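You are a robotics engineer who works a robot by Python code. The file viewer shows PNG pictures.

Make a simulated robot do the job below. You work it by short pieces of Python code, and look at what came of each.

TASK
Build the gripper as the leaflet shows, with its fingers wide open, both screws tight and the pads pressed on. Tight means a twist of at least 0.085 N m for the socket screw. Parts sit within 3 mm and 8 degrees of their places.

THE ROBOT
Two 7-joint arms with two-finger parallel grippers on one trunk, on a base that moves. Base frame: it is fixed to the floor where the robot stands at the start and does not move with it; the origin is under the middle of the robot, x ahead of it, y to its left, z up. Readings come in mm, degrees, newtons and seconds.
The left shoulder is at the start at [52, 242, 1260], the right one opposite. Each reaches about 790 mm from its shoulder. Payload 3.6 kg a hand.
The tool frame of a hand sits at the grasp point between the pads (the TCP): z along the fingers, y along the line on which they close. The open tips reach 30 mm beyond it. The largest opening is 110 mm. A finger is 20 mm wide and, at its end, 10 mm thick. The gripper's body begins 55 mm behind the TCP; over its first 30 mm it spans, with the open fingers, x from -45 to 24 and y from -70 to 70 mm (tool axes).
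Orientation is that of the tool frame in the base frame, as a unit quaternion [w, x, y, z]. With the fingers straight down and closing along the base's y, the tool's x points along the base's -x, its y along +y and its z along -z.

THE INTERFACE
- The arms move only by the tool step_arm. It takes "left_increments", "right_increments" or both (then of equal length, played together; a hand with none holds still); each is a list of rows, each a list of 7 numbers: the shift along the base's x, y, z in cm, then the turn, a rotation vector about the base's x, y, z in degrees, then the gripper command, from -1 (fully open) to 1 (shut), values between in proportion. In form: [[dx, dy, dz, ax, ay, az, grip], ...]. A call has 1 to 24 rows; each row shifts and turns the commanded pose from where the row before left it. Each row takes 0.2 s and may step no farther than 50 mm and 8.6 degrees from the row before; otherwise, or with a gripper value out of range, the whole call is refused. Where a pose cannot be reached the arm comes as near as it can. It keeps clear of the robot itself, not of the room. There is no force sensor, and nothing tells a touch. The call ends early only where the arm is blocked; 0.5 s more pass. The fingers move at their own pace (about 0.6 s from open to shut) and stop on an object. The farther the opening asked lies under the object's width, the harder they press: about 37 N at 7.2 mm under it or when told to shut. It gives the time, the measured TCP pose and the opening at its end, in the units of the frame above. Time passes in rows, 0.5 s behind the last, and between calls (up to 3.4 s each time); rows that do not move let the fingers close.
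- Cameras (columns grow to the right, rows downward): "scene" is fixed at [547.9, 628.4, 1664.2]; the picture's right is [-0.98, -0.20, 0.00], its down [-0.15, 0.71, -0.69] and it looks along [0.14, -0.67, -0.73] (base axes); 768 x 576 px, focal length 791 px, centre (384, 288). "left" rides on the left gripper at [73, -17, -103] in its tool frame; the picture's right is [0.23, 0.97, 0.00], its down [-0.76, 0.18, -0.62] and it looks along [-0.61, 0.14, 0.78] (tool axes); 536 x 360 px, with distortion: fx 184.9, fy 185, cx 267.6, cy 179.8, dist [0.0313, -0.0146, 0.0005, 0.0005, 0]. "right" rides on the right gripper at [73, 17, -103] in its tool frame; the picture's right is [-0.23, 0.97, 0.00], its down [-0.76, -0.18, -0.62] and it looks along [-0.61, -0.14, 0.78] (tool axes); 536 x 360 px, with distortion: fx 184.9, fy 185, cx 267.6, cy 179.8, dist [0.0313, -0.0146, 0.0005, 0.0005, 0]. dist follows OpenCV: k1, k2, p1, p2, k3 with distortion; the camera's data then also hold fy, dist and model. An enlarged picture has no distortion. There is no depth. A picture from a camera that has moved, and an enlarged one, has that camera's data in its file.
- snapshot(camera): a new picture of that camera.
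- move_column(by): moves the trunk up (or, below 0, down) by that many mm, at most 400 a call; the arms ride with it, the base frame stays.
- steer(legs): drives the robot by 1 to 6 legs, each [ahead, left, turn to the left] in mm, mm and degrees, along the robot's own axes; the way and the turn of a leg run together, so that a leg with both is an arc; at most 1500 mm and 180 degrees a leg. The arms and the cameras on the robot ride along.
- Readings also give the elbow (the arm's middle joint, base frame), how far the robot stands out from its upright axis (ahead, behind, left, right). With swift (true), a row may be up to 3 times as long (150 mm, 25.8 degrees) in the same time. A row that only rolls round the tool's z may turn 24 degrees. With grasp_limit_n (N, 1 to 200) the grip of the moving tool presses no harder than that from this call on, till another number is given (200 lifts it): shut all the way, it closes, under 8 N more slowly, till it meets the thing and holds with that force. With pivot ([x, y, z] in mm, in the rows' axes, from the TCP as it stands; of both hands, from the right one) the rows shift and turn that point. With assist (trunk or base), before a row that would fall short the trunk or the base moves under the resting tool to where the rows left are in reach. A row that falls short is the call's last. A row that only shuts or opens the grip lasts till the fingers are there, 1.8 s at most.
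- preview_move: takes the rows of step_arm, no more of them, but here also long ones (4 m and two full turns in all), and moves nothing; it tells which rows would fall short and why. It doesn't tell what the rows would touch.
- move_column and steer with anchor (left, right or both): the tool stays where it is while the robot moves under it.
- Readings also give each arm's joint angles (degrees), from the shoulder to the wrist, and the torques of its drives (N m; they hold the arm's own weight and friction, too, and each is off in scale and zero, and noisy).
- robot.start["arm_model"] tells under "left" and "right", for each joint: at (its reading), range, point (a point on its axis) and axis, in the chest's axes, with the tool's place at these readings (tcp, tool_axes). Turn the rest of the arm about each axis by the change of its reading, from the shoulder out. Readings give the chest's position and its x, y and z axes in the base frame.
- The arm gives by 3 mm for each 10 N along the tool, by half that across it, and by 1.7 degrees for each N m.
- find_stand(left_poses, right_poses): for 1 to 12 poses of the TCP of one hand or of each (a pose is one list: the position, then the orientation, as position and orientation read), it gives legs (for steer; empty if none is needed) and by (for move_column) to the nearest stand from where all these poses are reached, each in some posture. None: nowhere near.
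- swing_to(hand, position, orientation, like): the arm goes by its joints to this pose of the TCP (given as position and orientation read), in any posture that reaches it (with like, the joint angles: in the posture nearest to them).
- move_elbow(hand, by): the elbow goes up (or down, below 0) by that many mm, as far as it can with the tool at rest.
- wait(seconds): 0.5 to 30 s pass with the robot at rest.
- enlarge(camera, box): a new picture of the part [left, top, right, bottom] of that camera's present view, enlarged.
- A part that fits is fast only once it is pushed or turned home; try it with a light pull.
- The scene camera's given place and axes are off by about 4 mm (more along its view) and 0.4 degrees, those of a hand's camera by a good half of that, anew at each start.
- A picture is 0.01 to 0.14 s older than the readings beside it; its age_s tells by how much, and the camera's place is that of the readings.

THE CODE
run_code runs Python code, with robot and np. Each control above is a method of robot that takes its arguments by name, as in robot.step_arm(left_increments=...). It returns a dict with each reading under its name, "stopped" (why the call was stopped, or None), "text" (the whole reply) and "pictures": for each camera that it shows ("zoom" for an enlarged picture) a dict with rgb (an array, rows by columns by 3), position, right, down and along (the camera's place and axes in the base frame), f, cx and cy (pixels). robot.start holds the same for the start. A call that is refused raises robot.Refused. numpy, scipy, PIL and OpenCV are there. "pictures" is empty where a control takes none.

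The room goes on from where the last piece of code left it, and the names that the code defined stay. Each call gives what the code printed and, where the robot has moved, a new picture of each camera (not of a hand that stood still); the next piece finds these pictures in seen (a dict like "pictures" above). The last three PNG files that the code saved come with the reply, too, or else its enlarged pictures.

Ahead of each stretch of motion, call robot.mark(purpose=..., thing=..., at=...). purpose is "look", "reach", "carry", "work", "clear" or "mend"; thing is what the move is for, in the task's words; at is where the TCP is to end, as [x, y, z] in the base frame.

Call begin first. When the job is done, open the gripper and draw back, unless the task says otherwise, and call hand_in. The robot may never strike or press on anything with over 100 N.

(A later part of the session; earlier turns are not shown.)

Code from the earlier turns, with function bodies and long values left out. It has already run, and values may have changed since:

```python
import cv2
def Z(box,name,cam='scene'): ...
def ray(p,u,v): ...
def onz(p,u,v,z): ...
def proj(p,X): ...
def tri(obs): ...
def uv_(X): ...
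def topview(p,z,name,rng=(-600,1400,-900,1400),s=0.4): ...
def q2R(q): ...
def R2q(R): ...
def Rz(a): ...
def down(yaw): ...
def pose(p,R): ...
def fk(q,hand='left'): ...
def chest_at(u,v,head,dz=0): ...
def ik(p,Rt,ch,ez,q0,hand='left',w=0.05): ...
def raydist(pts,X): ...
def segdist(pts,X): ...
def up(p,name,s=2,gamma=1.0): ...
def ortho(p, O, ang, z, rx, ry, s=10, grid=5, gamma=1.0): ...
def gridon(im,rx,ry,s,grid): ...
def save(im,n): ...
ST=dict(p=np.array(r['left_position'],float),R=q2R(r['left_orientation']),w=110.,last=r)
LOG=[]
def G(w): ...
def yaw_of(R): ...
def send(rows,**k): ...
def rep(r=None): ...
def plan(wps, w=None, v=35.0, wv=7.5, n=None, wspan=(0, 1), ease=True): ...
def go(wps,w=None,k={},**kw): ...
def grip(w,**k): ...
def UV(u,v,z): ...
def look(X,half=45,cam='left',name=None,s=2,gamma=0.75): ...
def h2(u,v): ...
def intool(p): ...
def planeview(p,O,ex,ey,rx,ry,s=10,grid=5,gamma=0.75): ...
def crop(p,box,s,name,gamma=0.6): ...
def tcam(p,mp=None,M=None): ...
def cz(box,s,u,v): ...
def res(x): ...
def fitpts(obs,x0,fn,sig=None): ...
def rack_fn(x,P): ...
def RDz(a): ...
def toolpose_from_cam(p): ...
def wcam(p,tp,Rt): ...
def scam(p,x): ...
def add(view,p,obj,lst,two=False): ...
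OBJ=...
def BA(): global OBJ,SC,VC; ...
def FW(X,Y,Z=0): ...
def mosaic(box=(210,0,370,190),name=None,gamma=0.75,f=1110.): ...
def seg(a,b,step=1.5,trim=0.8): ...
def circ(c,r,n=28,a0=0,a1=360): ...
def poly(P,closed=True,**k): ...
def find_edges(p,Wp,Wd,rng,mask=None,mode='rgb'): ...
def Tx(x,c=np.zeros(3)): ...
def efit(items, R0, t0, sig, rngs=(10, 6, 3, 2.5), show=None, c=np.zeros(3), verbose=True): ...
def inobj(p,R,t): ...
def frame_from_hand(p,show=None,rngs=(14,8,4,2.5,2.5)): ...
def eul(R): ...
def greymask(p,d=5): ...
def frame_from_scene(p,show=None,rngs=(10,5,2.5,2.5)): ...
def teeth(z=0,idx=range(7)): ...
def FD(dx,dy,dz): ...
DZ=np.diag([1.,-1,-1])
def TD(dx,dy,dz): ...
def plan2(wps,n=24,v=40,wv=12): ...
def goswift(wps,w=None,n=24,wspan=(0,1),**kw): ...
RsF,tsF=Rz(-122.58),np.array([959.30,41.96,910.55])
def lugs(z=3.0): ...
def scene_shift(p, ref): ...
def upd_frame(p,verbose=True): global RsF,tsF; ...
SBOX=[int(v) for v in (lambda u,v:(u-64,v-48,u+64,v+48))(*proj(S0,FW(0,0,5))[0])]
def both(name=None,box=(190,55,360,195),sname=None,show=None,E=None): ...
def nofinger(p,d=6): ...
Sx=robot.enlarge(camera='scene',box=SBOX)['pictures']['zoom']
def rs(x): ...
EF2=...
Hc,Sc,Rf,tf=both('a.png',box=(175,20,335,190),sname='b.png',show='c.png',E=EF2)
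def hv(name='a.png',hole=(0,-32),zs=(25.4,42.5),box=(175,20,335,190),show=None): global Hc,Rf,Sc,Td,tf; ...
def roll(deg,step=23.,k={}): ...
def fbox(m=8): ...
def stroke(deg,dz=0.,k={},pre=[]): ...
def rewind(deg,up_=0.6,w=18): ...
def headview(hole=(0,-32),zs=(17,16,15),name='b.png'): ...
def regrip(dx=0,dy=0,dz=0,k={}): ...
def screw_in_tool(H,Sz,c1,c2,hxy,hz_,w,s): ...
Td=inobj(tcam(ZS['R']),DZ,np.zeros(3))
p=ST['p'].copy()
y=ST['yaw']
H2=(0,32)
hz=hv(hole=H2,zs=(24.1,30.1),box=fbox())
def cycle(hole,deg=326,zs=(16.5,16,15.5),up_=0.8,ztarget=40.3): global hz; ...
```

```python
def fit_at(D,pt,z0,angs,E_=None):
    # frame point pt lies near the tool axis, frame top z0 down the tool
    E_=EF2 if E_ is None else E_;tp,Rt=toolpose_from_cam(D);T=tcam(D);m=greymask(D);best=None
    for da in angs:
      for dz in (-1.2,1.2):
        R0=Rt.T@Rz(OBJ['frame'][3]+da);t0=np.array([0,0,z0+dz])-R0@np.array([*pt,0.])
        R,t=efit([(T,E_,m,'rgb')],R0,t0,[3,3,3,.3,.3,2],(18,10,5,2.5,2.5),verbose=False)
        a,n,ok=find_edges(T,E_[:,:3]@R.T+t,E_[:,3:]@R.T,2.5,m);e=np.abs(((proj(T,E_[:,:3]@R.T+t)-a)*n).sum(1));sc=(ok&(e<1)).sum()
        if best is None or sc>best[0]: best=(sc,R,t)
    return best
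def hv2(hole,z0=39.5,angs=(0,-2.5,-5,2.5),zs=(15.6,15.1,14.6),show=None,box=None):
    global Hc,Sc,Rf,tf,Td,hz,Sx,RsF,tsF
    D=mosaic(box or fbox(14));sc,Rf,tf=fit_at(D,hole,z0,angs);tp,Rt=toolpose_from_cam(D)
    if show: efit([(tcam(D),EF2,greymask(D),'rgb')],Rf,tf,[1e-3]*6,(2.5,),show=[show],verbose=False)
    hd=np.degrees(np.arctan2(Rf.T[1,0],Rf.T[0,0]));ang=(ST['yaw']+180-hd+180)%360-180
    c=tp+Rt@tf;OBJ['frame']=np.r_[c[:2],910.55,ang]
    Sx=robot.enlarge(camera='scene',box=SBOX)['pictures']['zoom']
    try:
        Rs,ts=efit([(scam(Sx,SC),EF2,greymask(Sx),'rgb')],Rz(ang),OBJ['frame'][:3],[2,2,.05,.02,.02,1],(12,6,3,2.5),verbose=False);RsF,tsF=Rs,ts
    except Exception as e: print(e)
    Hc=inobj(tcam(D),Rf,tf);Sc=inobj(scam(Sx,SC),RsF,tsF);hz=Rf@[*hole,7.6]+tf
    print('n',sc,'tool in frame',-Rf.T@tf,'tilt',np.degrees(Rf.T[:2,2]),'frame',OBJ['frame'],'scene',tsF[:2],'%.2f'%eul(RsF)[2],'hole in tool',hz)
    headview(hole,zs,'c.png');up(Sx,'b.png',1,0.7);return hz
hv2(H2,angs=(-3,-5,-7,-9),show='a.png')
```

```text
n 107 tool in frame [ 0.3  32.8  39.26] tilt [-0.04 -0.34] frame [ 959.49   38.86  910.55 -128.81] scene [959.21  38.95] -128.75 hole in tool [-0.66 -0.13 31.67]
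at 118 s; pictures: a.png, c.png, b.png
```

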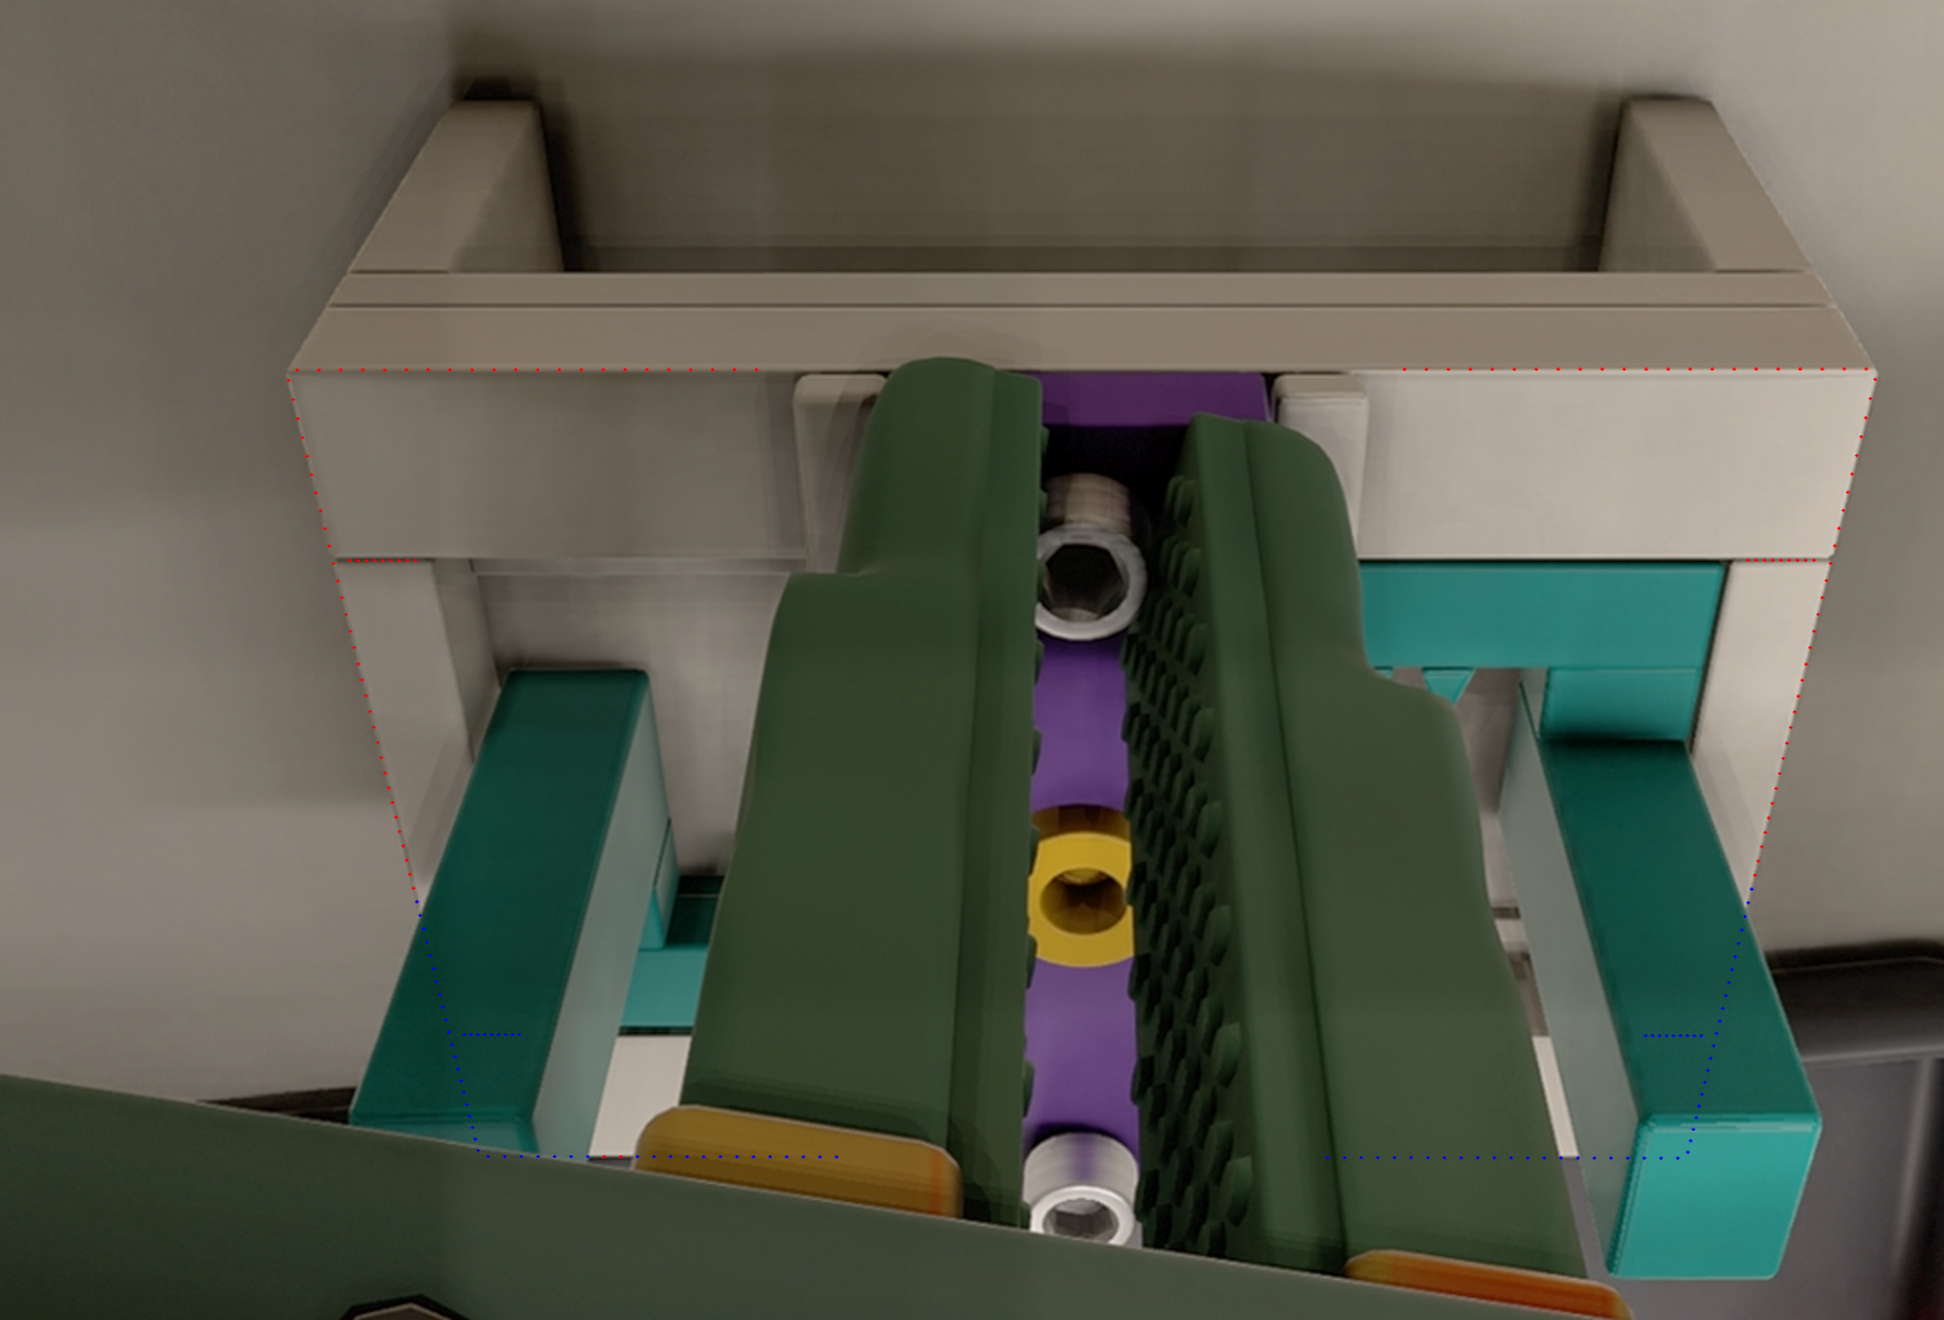

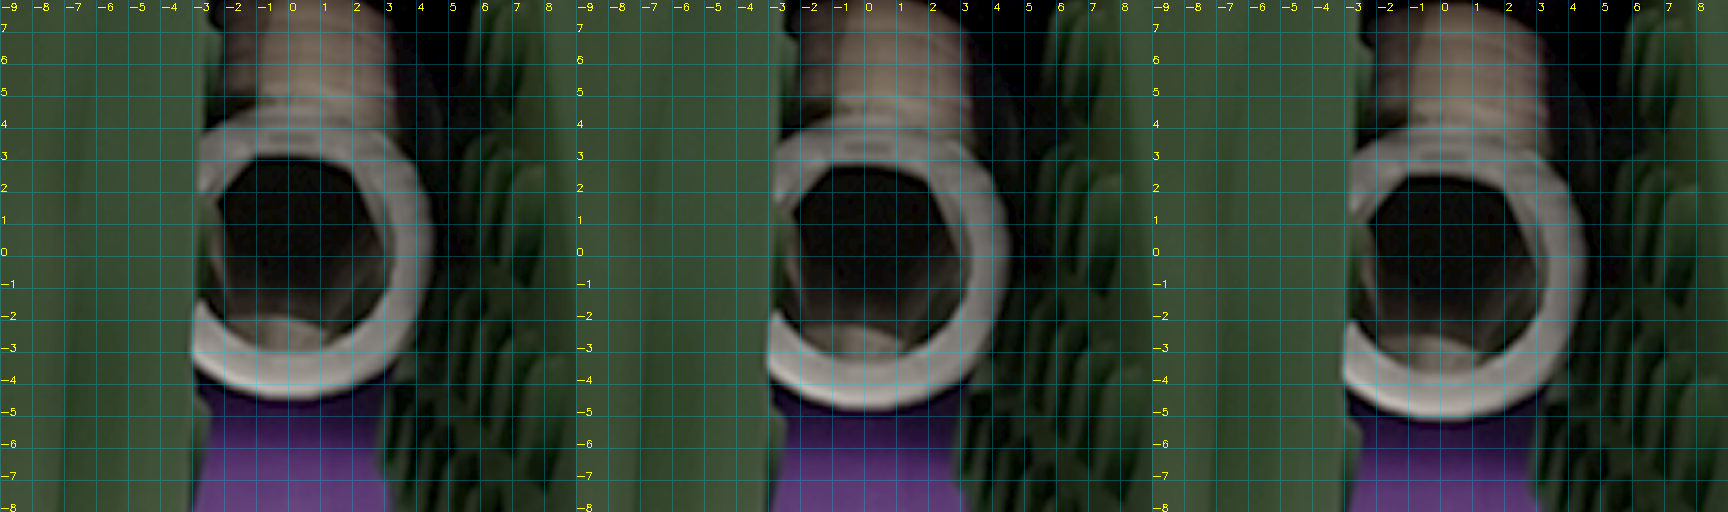

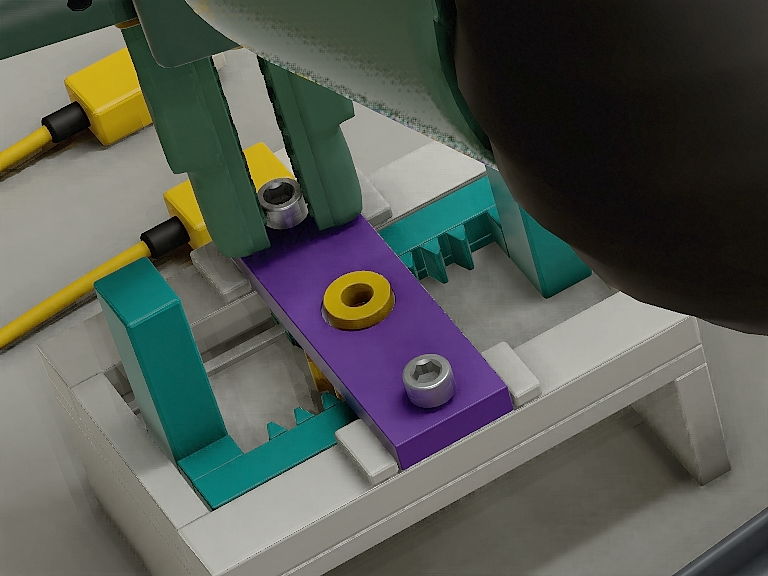

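```python
rewind(326,1.2,17)
hz=hv2(H2,40,angs=(0,-1.5))
e=hz[:2]-[0.1,0];z=hz[2]+7.6;print(e,z)
if np.abs(e).max()<2 and abs(z-40.3)<2:
    c=np.where(np.abs(e)>0.35,e*0.8,0);cz_=(z-40.2)*0.7 if abs(z-40.2)>0.6 else 0
    stroke(-326,2.6,pre=regrip(c[0],c[1],cz_))
    hz=hv2(H2,39.2,zs=(14.7,14.2,13.7),show='a.png')
```

```text
t 122.1 pos [985.2  16.7 951.9] err [-0.97 -1.38 -0.67] rot err [ 0.17 -0.16  0.3 ] open 16.9 
 q [84.6, 68.6, -98.4, 66.5, 118.3, -85.3, 164.6] tq [13.21, 4.14, 7.43, -1.89, 0.06, -0.03, -0.01] elbow [ 537.  588. 1230.]
n 127 tool in frame [-1.29 33.49 41.41] tilt [ 0.1  -0.18] frame [ 959.22   36.94  910.55 -128.8 ] scene [959.23  38.94] -129.09 hole in tool [-0.04  1.85 33.82]
[-0.14  1.85] 41.418501779719726
t 126.0 pos [984.   16.6 951. ] err [-0.69 -1.38  1.88] rot err [ 0.1   0.21 -0.05] open 8.4 
 q [68.5, 68.0, -74.2, 66.3, 112.8, -93.3, -158.9] tq [10.73, 7.36, 6.92, -1.28, -0.03, -0.2, -0.03] elbow [ 527.  589. 1204.]
n 117 tool in frame [ 0.18 32.4  38.77] tilt [ 0.12 -0.54] frame [ 958.65   39.17  910.55 -130.6 ] scene [957.9   38.94] -130.16 hole in tool [-0.15 -0.22 31.17]
at 126 s; pictures: scene, a.png, c.png, b.png
```

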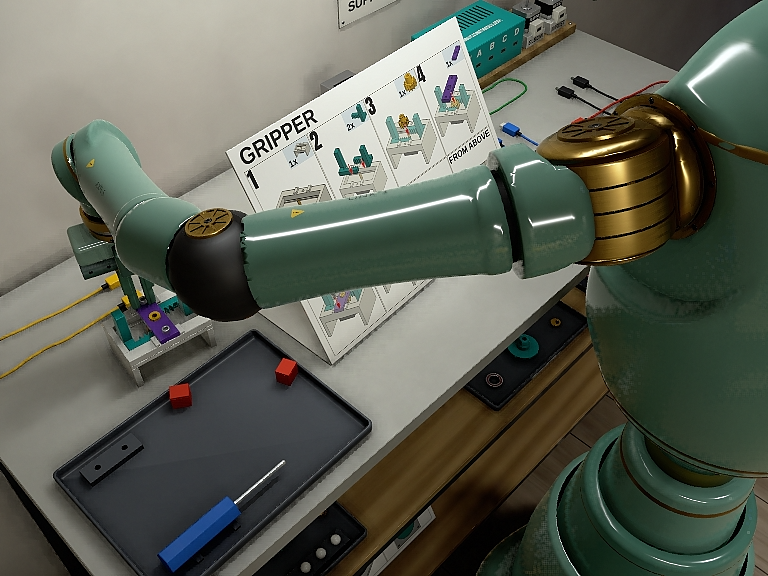

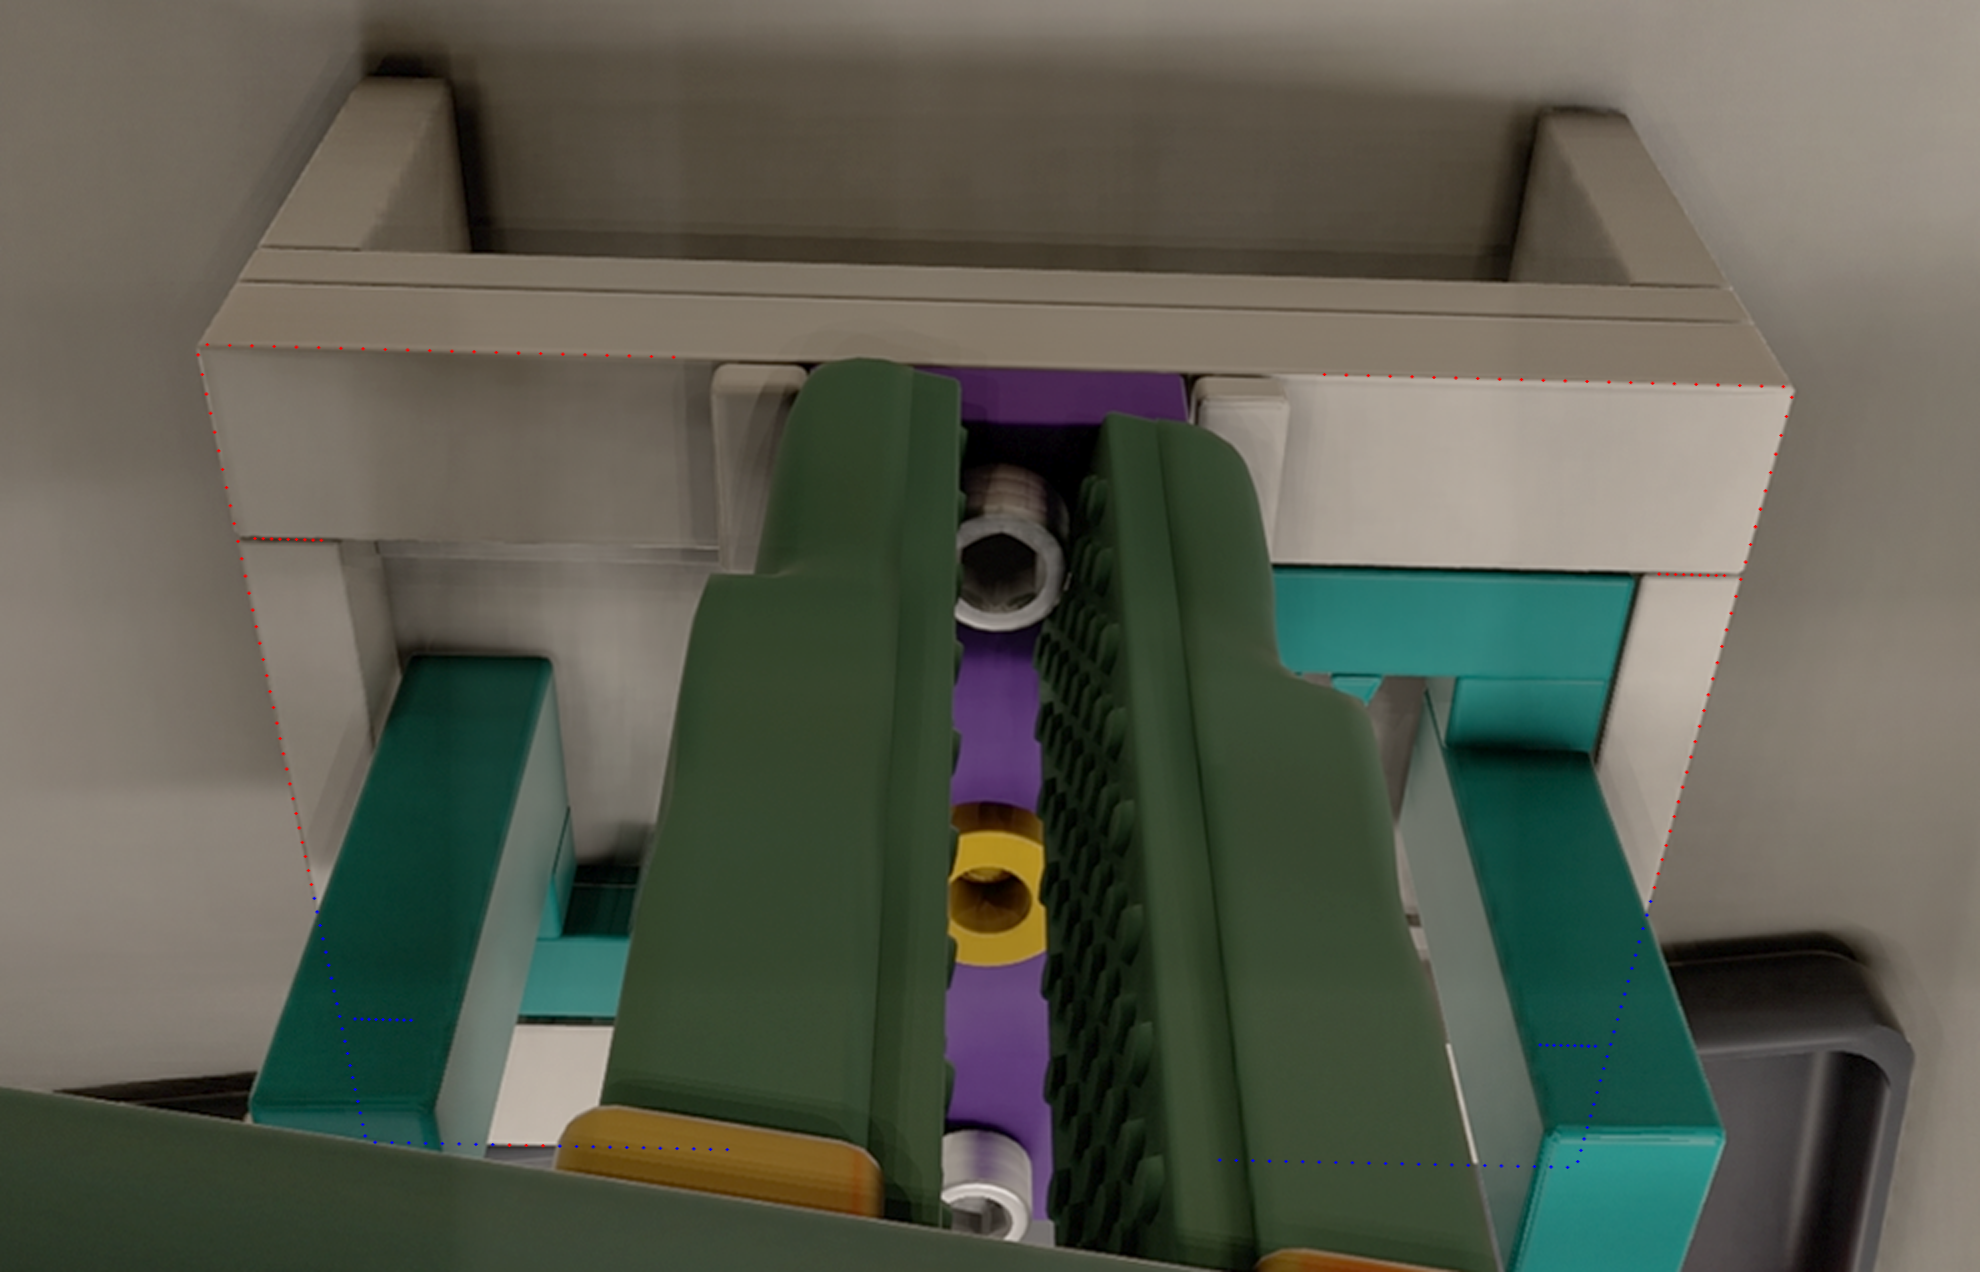

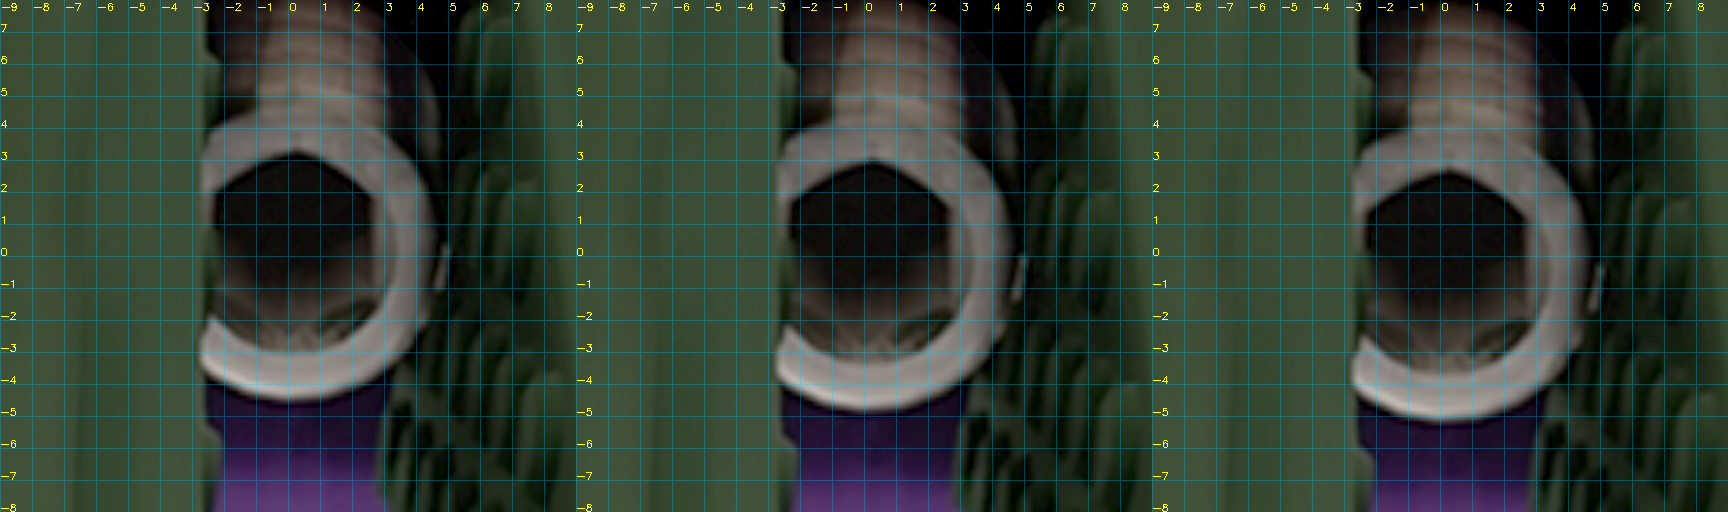

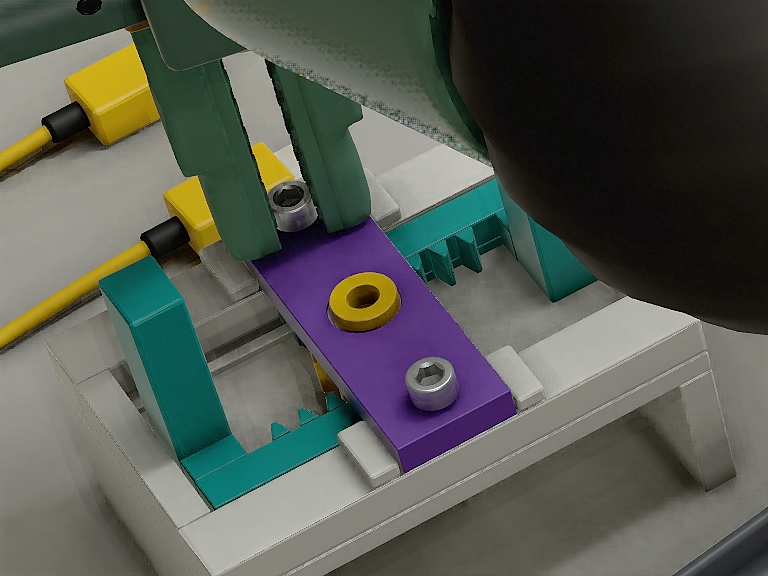

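```python
def rewind2(deg,unload,up_=0.7,w=17):
    pre=[[0,0,unload/10,0,0,0,1],[0,0,0,0,0,0,G(w)]];ST['p'][2]+=unload;ST['w']=w
    return stroke(deg,-up_,pre=pre)
rewind2(326,1.8,0.7)
hz=hv2(H2,39.8,angs=(0,-1.5),zs=(14.7,14.2,13.7))
```

```text
t 130.3 pos [983.5  18.4 950.7] err [-1.19  0.42 -0.92] rot err [0.   0.   0.05] open 17.2 
 q [83.9, 68.7, -97.6, 66.9, 118.2, -85.3, 164.6] tq [12.86, 4.41, 7.4, -1.35, 0.11, -0.17, 0.01] elbow [ 536.  588. 1230.]
n 141 tool in frame [-1.31 32.22 39.35] tilt [ 0.03 -0.39] frame [ 957.32   37.47  910.55 -130.13] scene [957.82  39.01] -130.33 hole in tool [ 0.93  0.91 31.76]
at 130 s; pictures: scene, left, c.png, b.png
```

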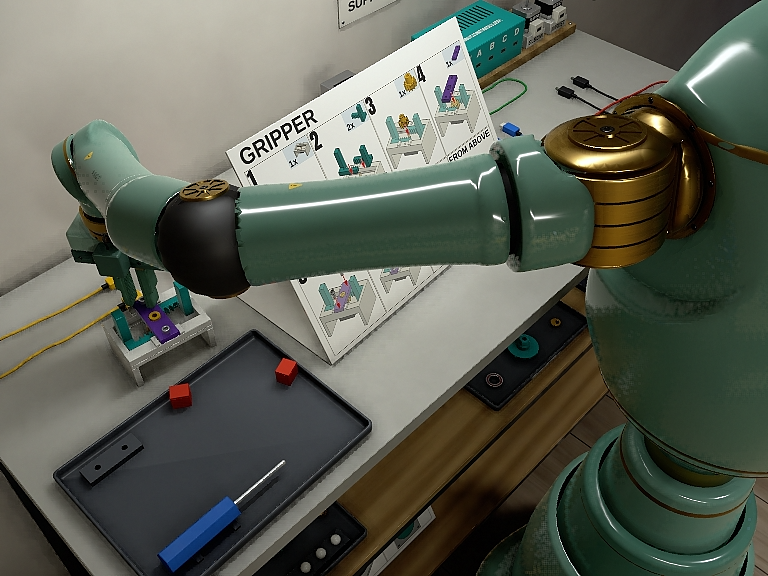

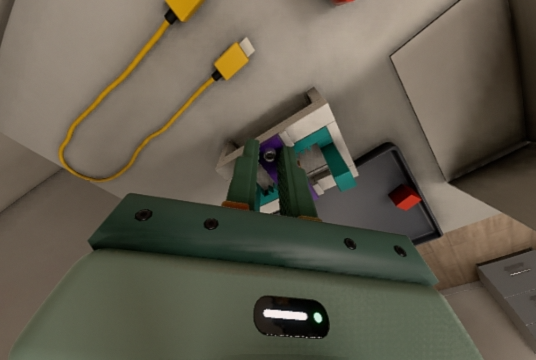

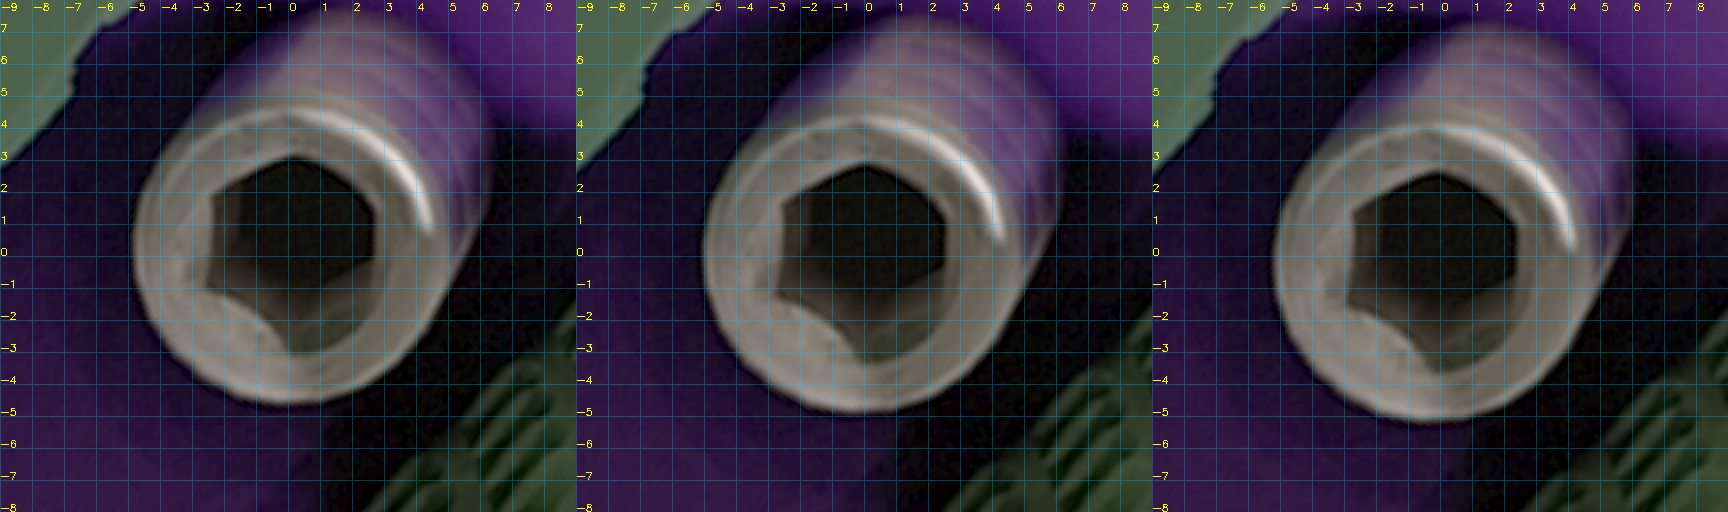

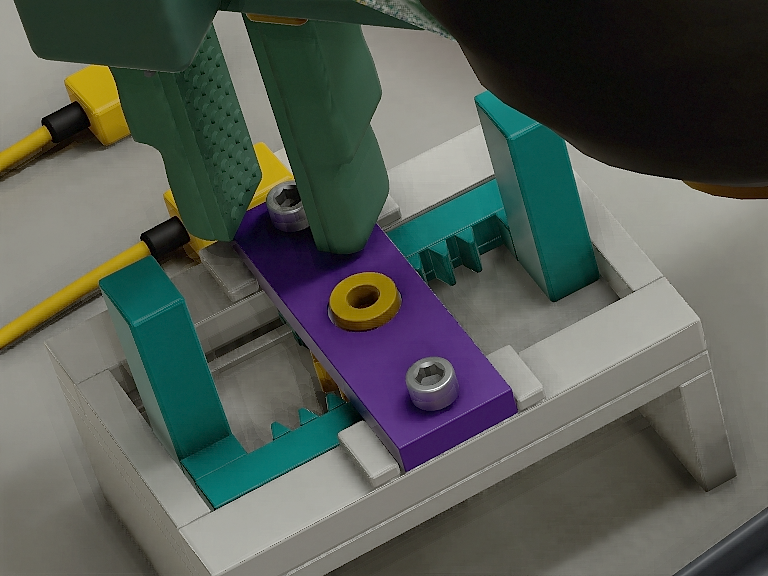

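```python
HEX=[]
def hexview(z=None,name='a.png'):
    Td=inobj(tcam(Hc),DZ,np.zeros(3));z=z or hz[2]+7.6-13.8
    im=ortho(Td,(0,0),0,-z,(-7,9),(-7,7),s=26,grid=1,gamma=0.55);cv2.putText(im,'yaw %.0f'%ST['yaw'],(30,350),0,0.7,(255,255,255),2);HEX.append(im);save(np.hstack(HEX[-4:]),name)
hexview()
stroke(-160,3.6,pre=regrip(0.65,0.7,-0.3),k=dict(grasp_limit_n=24))
hz=hv2(H2,39,angs=(0,-2),zs=(14.3,13.8,13.3));hexview()
```

```text
t 132.9 pos [983.   17.3 950.4] err [-1.04  0.02  2.08] rot err [-0.16 -0.03 -0.17] open 8.3 
 q [76.5, 69.0, -86.2, 67.2, 115.3, -89.1, 6.0] tq [10.29, 3.98, 6.64, -1.19, 0.25, 0.21, -0.06] elbow [ 531.  591. 1218.]
n 17 tool in frame [-1.57 30.87 44.9 ] tilt [-0.04  0.24] frame [ 959.91   38.72  910.55 -131.2 ] scene [960.97  38.76] -132.93 hole in tool [-1.55 -1.04 37.31]
at 133 s; pictures: scene, left, c.png, b.png, a.png
```

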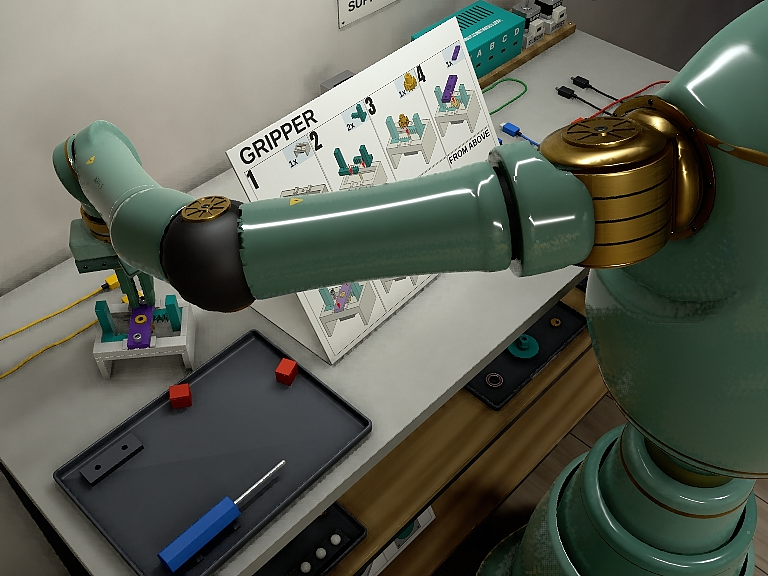

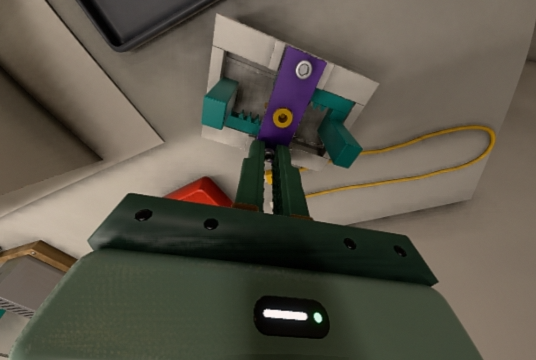

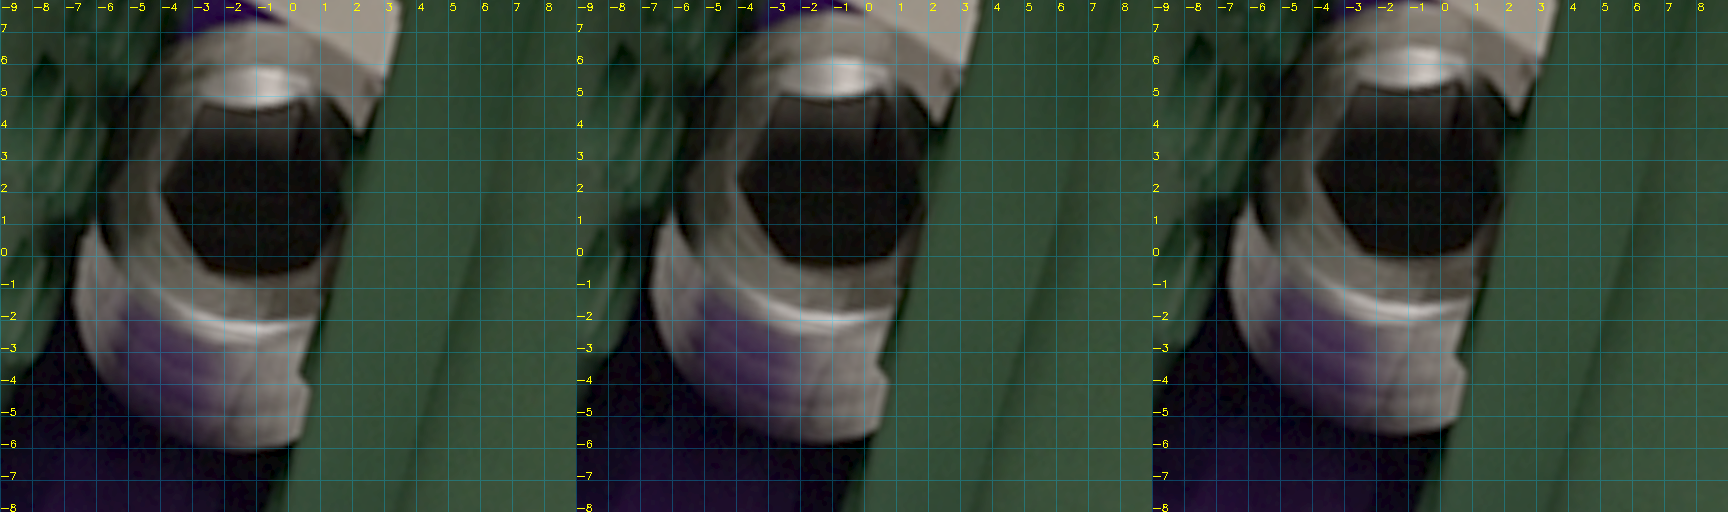

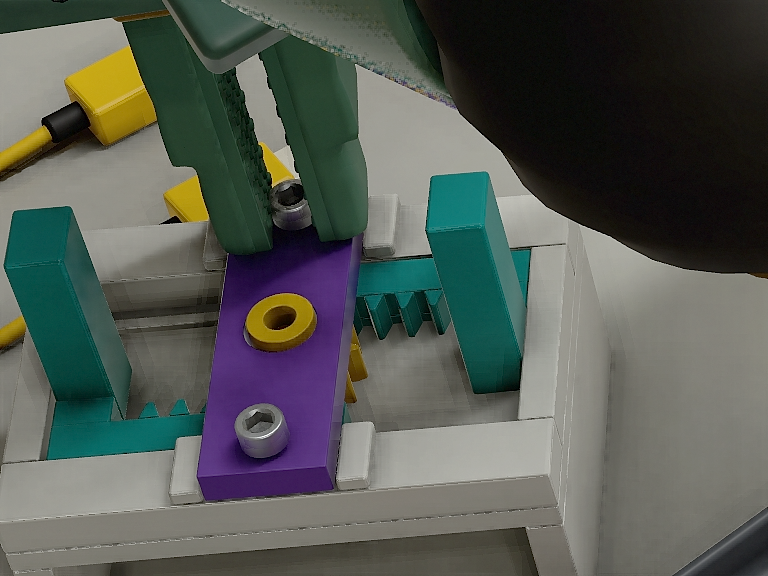

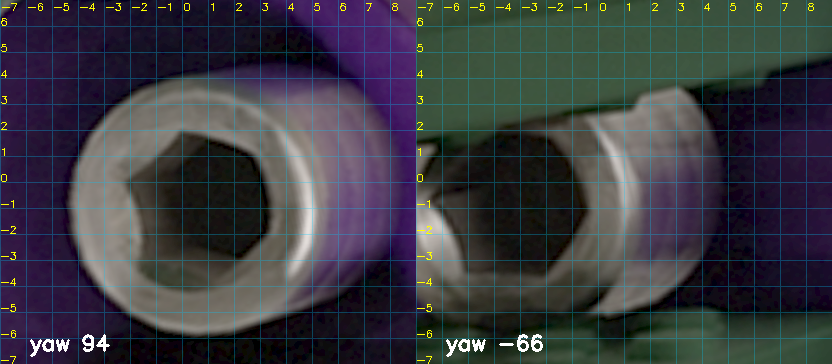

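```python
OBJ['frame']=np.array([965,50,910.55,-160.])
hz=hv2(H2,38.5,angs=(0,-3,3,-6,6),zs=(14.3,13.8,13.3),show='a.png',box=(185,0,395,200));HEX.pop();hexview(name='b.png')
```

```text
n 138 tool in frame [ 0.08 32.61 38.28] tilt [-0.31  0.08] frame [ 974.13   50.46  910.55 -161.96] scene [972.41  48.26] -161.62 hole in tool [ 0.66 -0.02 30.68]
at 133 s; pictures: a.png, c.png, b.png
```

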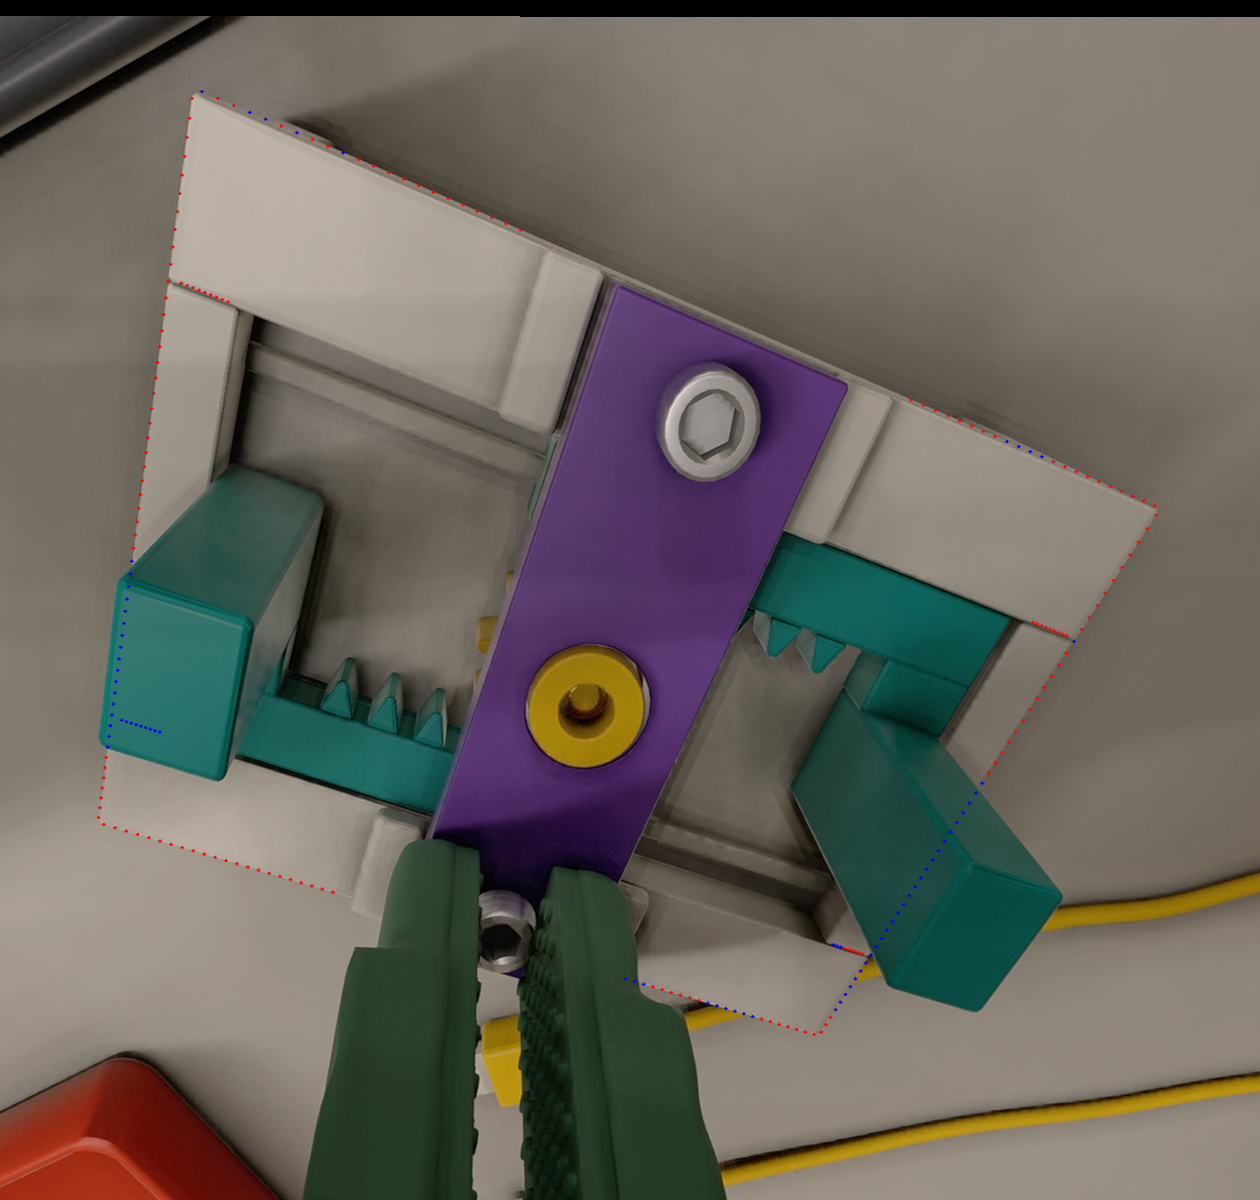

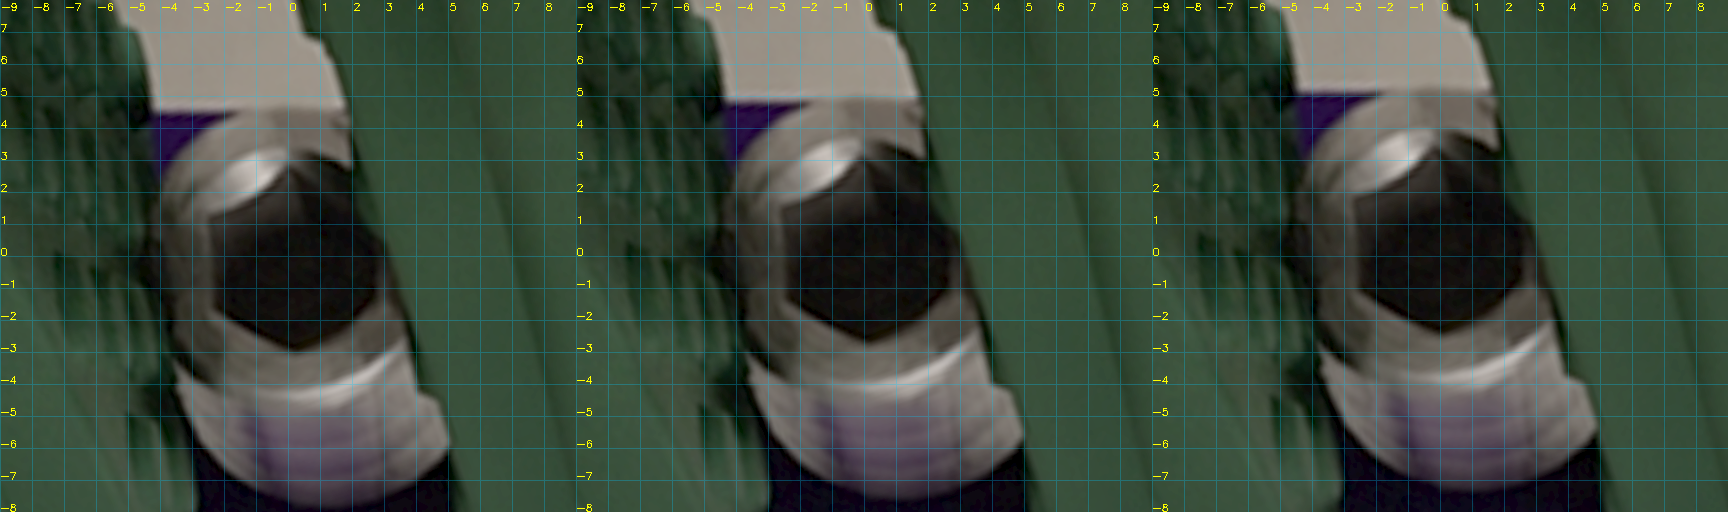

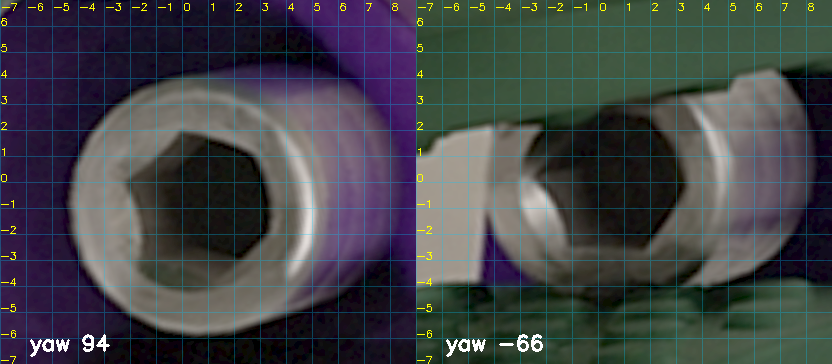

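```python
def tq(n=8):
    A=[]
    for i in range(n): r=robot.wait(seconds=0.5);A.append(r['left_joint torques'])
    A=np.array(A);np.set_printoptions(precision=3);print('mean',A.mean(0),'j7',A[:,6]);np.set_printoptions(precision=2);return A
free=np.array([r['left_joint torques'][6] for r in LOG[:-1]]);print('unloaded j7',free.mean(),free.std(),len(free))
A=tq(8)
print([ (r['left_joint angles'][6],r['left_joint torques'][6]) for r in LOG[-26:]])
```

```text
unloaded j7 -0.011694915254237291 0.029467163130490182 59
mean [ 9.627  4.629  5.857 -0.931  0.201  0.064  0.003] j7 [ 0.   -0.02 -0.01  0.04  0.01  0.    0.02 -0.02]
[(168.5, -0.03), (168.2, -0.06), (167.4, -0.04), (123.7, -0.03), (-160.8, -0.04), (165.1, -0.01), (-159.4, 0.04), (166.0, -0.05), (-159.5, 0.0), (-159.7, -0.03), (135.6, 0.03), (134.4, 0.04), (134.1, -0.01), (166.4, 0.03), (165.3, 0.02), (165.2, -0.01), (165.0, -0.05), (-159.1, -0.04), (164.3, -0.03), (-158.9, 0.05), (164.2, 0.0), (-158.8, -0.04), (164.6, -0.01), (-158.9, -0.03), (164.6, 0.01), (6.0, -0.06)]
at 137 s; pictures: scene
```

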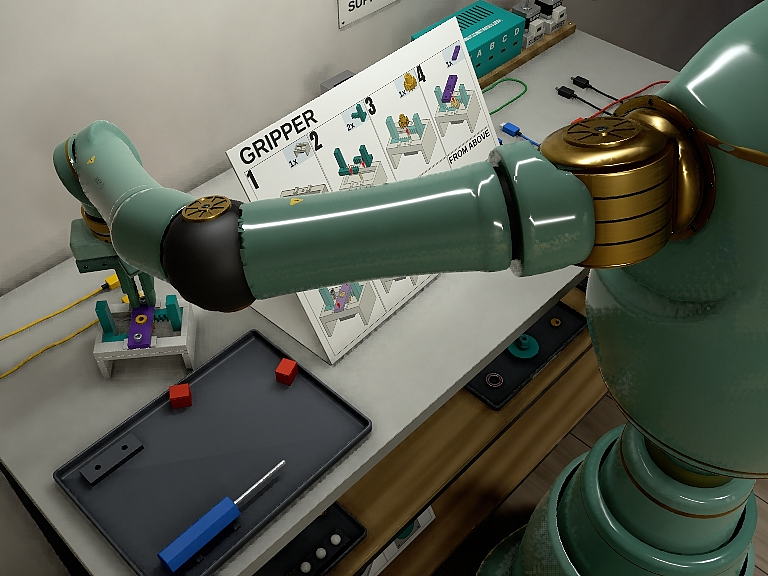

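```python
robot.mark(purpose='mend',thing='frame turned on the bench by the second screw',at=[float(v) for v in ST['p']+[0,0,4]])
m=TD(0.3,0,-1.2)
send([[0,0,0.28,0,0,0,1],[0,0,0,0,0,0,G(16)],[*(m/10),0,0,0,G(16)]],grasp_limit_n=200);ST['p']+=m+[0,0,2.8];ST['w']=16;rep()
hz=hv2(H2,40,angs=(0,1),zs=(14.4,13.9,13.4),box=(185,0,395,200));hexview()
```

```text
t 138.0 pos [982.4  17.9 952.1] err [-1.52  0.35 -0.22] rot err [ 0.    0.   -0.08] open 16.4 
 q [76.6, 69.2, -86.1, 67.4, 115.5, -89.4, 6.3] tq [12.72, 6.03, 7.84, -0.94, 0.14, -0.11, -0.03] elbow [ 529.  591. 1216.]
n 131 tool in frame [-0.53 32.4  38.86] tilt [-0.3  -0.04] frame [ 972.01   48.71  910.55 -161.76] scene [972.23  48.01] -161.61 hole in tool [ 0.45 -0.65 31.26]
at 138 s; pictures: scene, left, c.png, b.png, a.png
```

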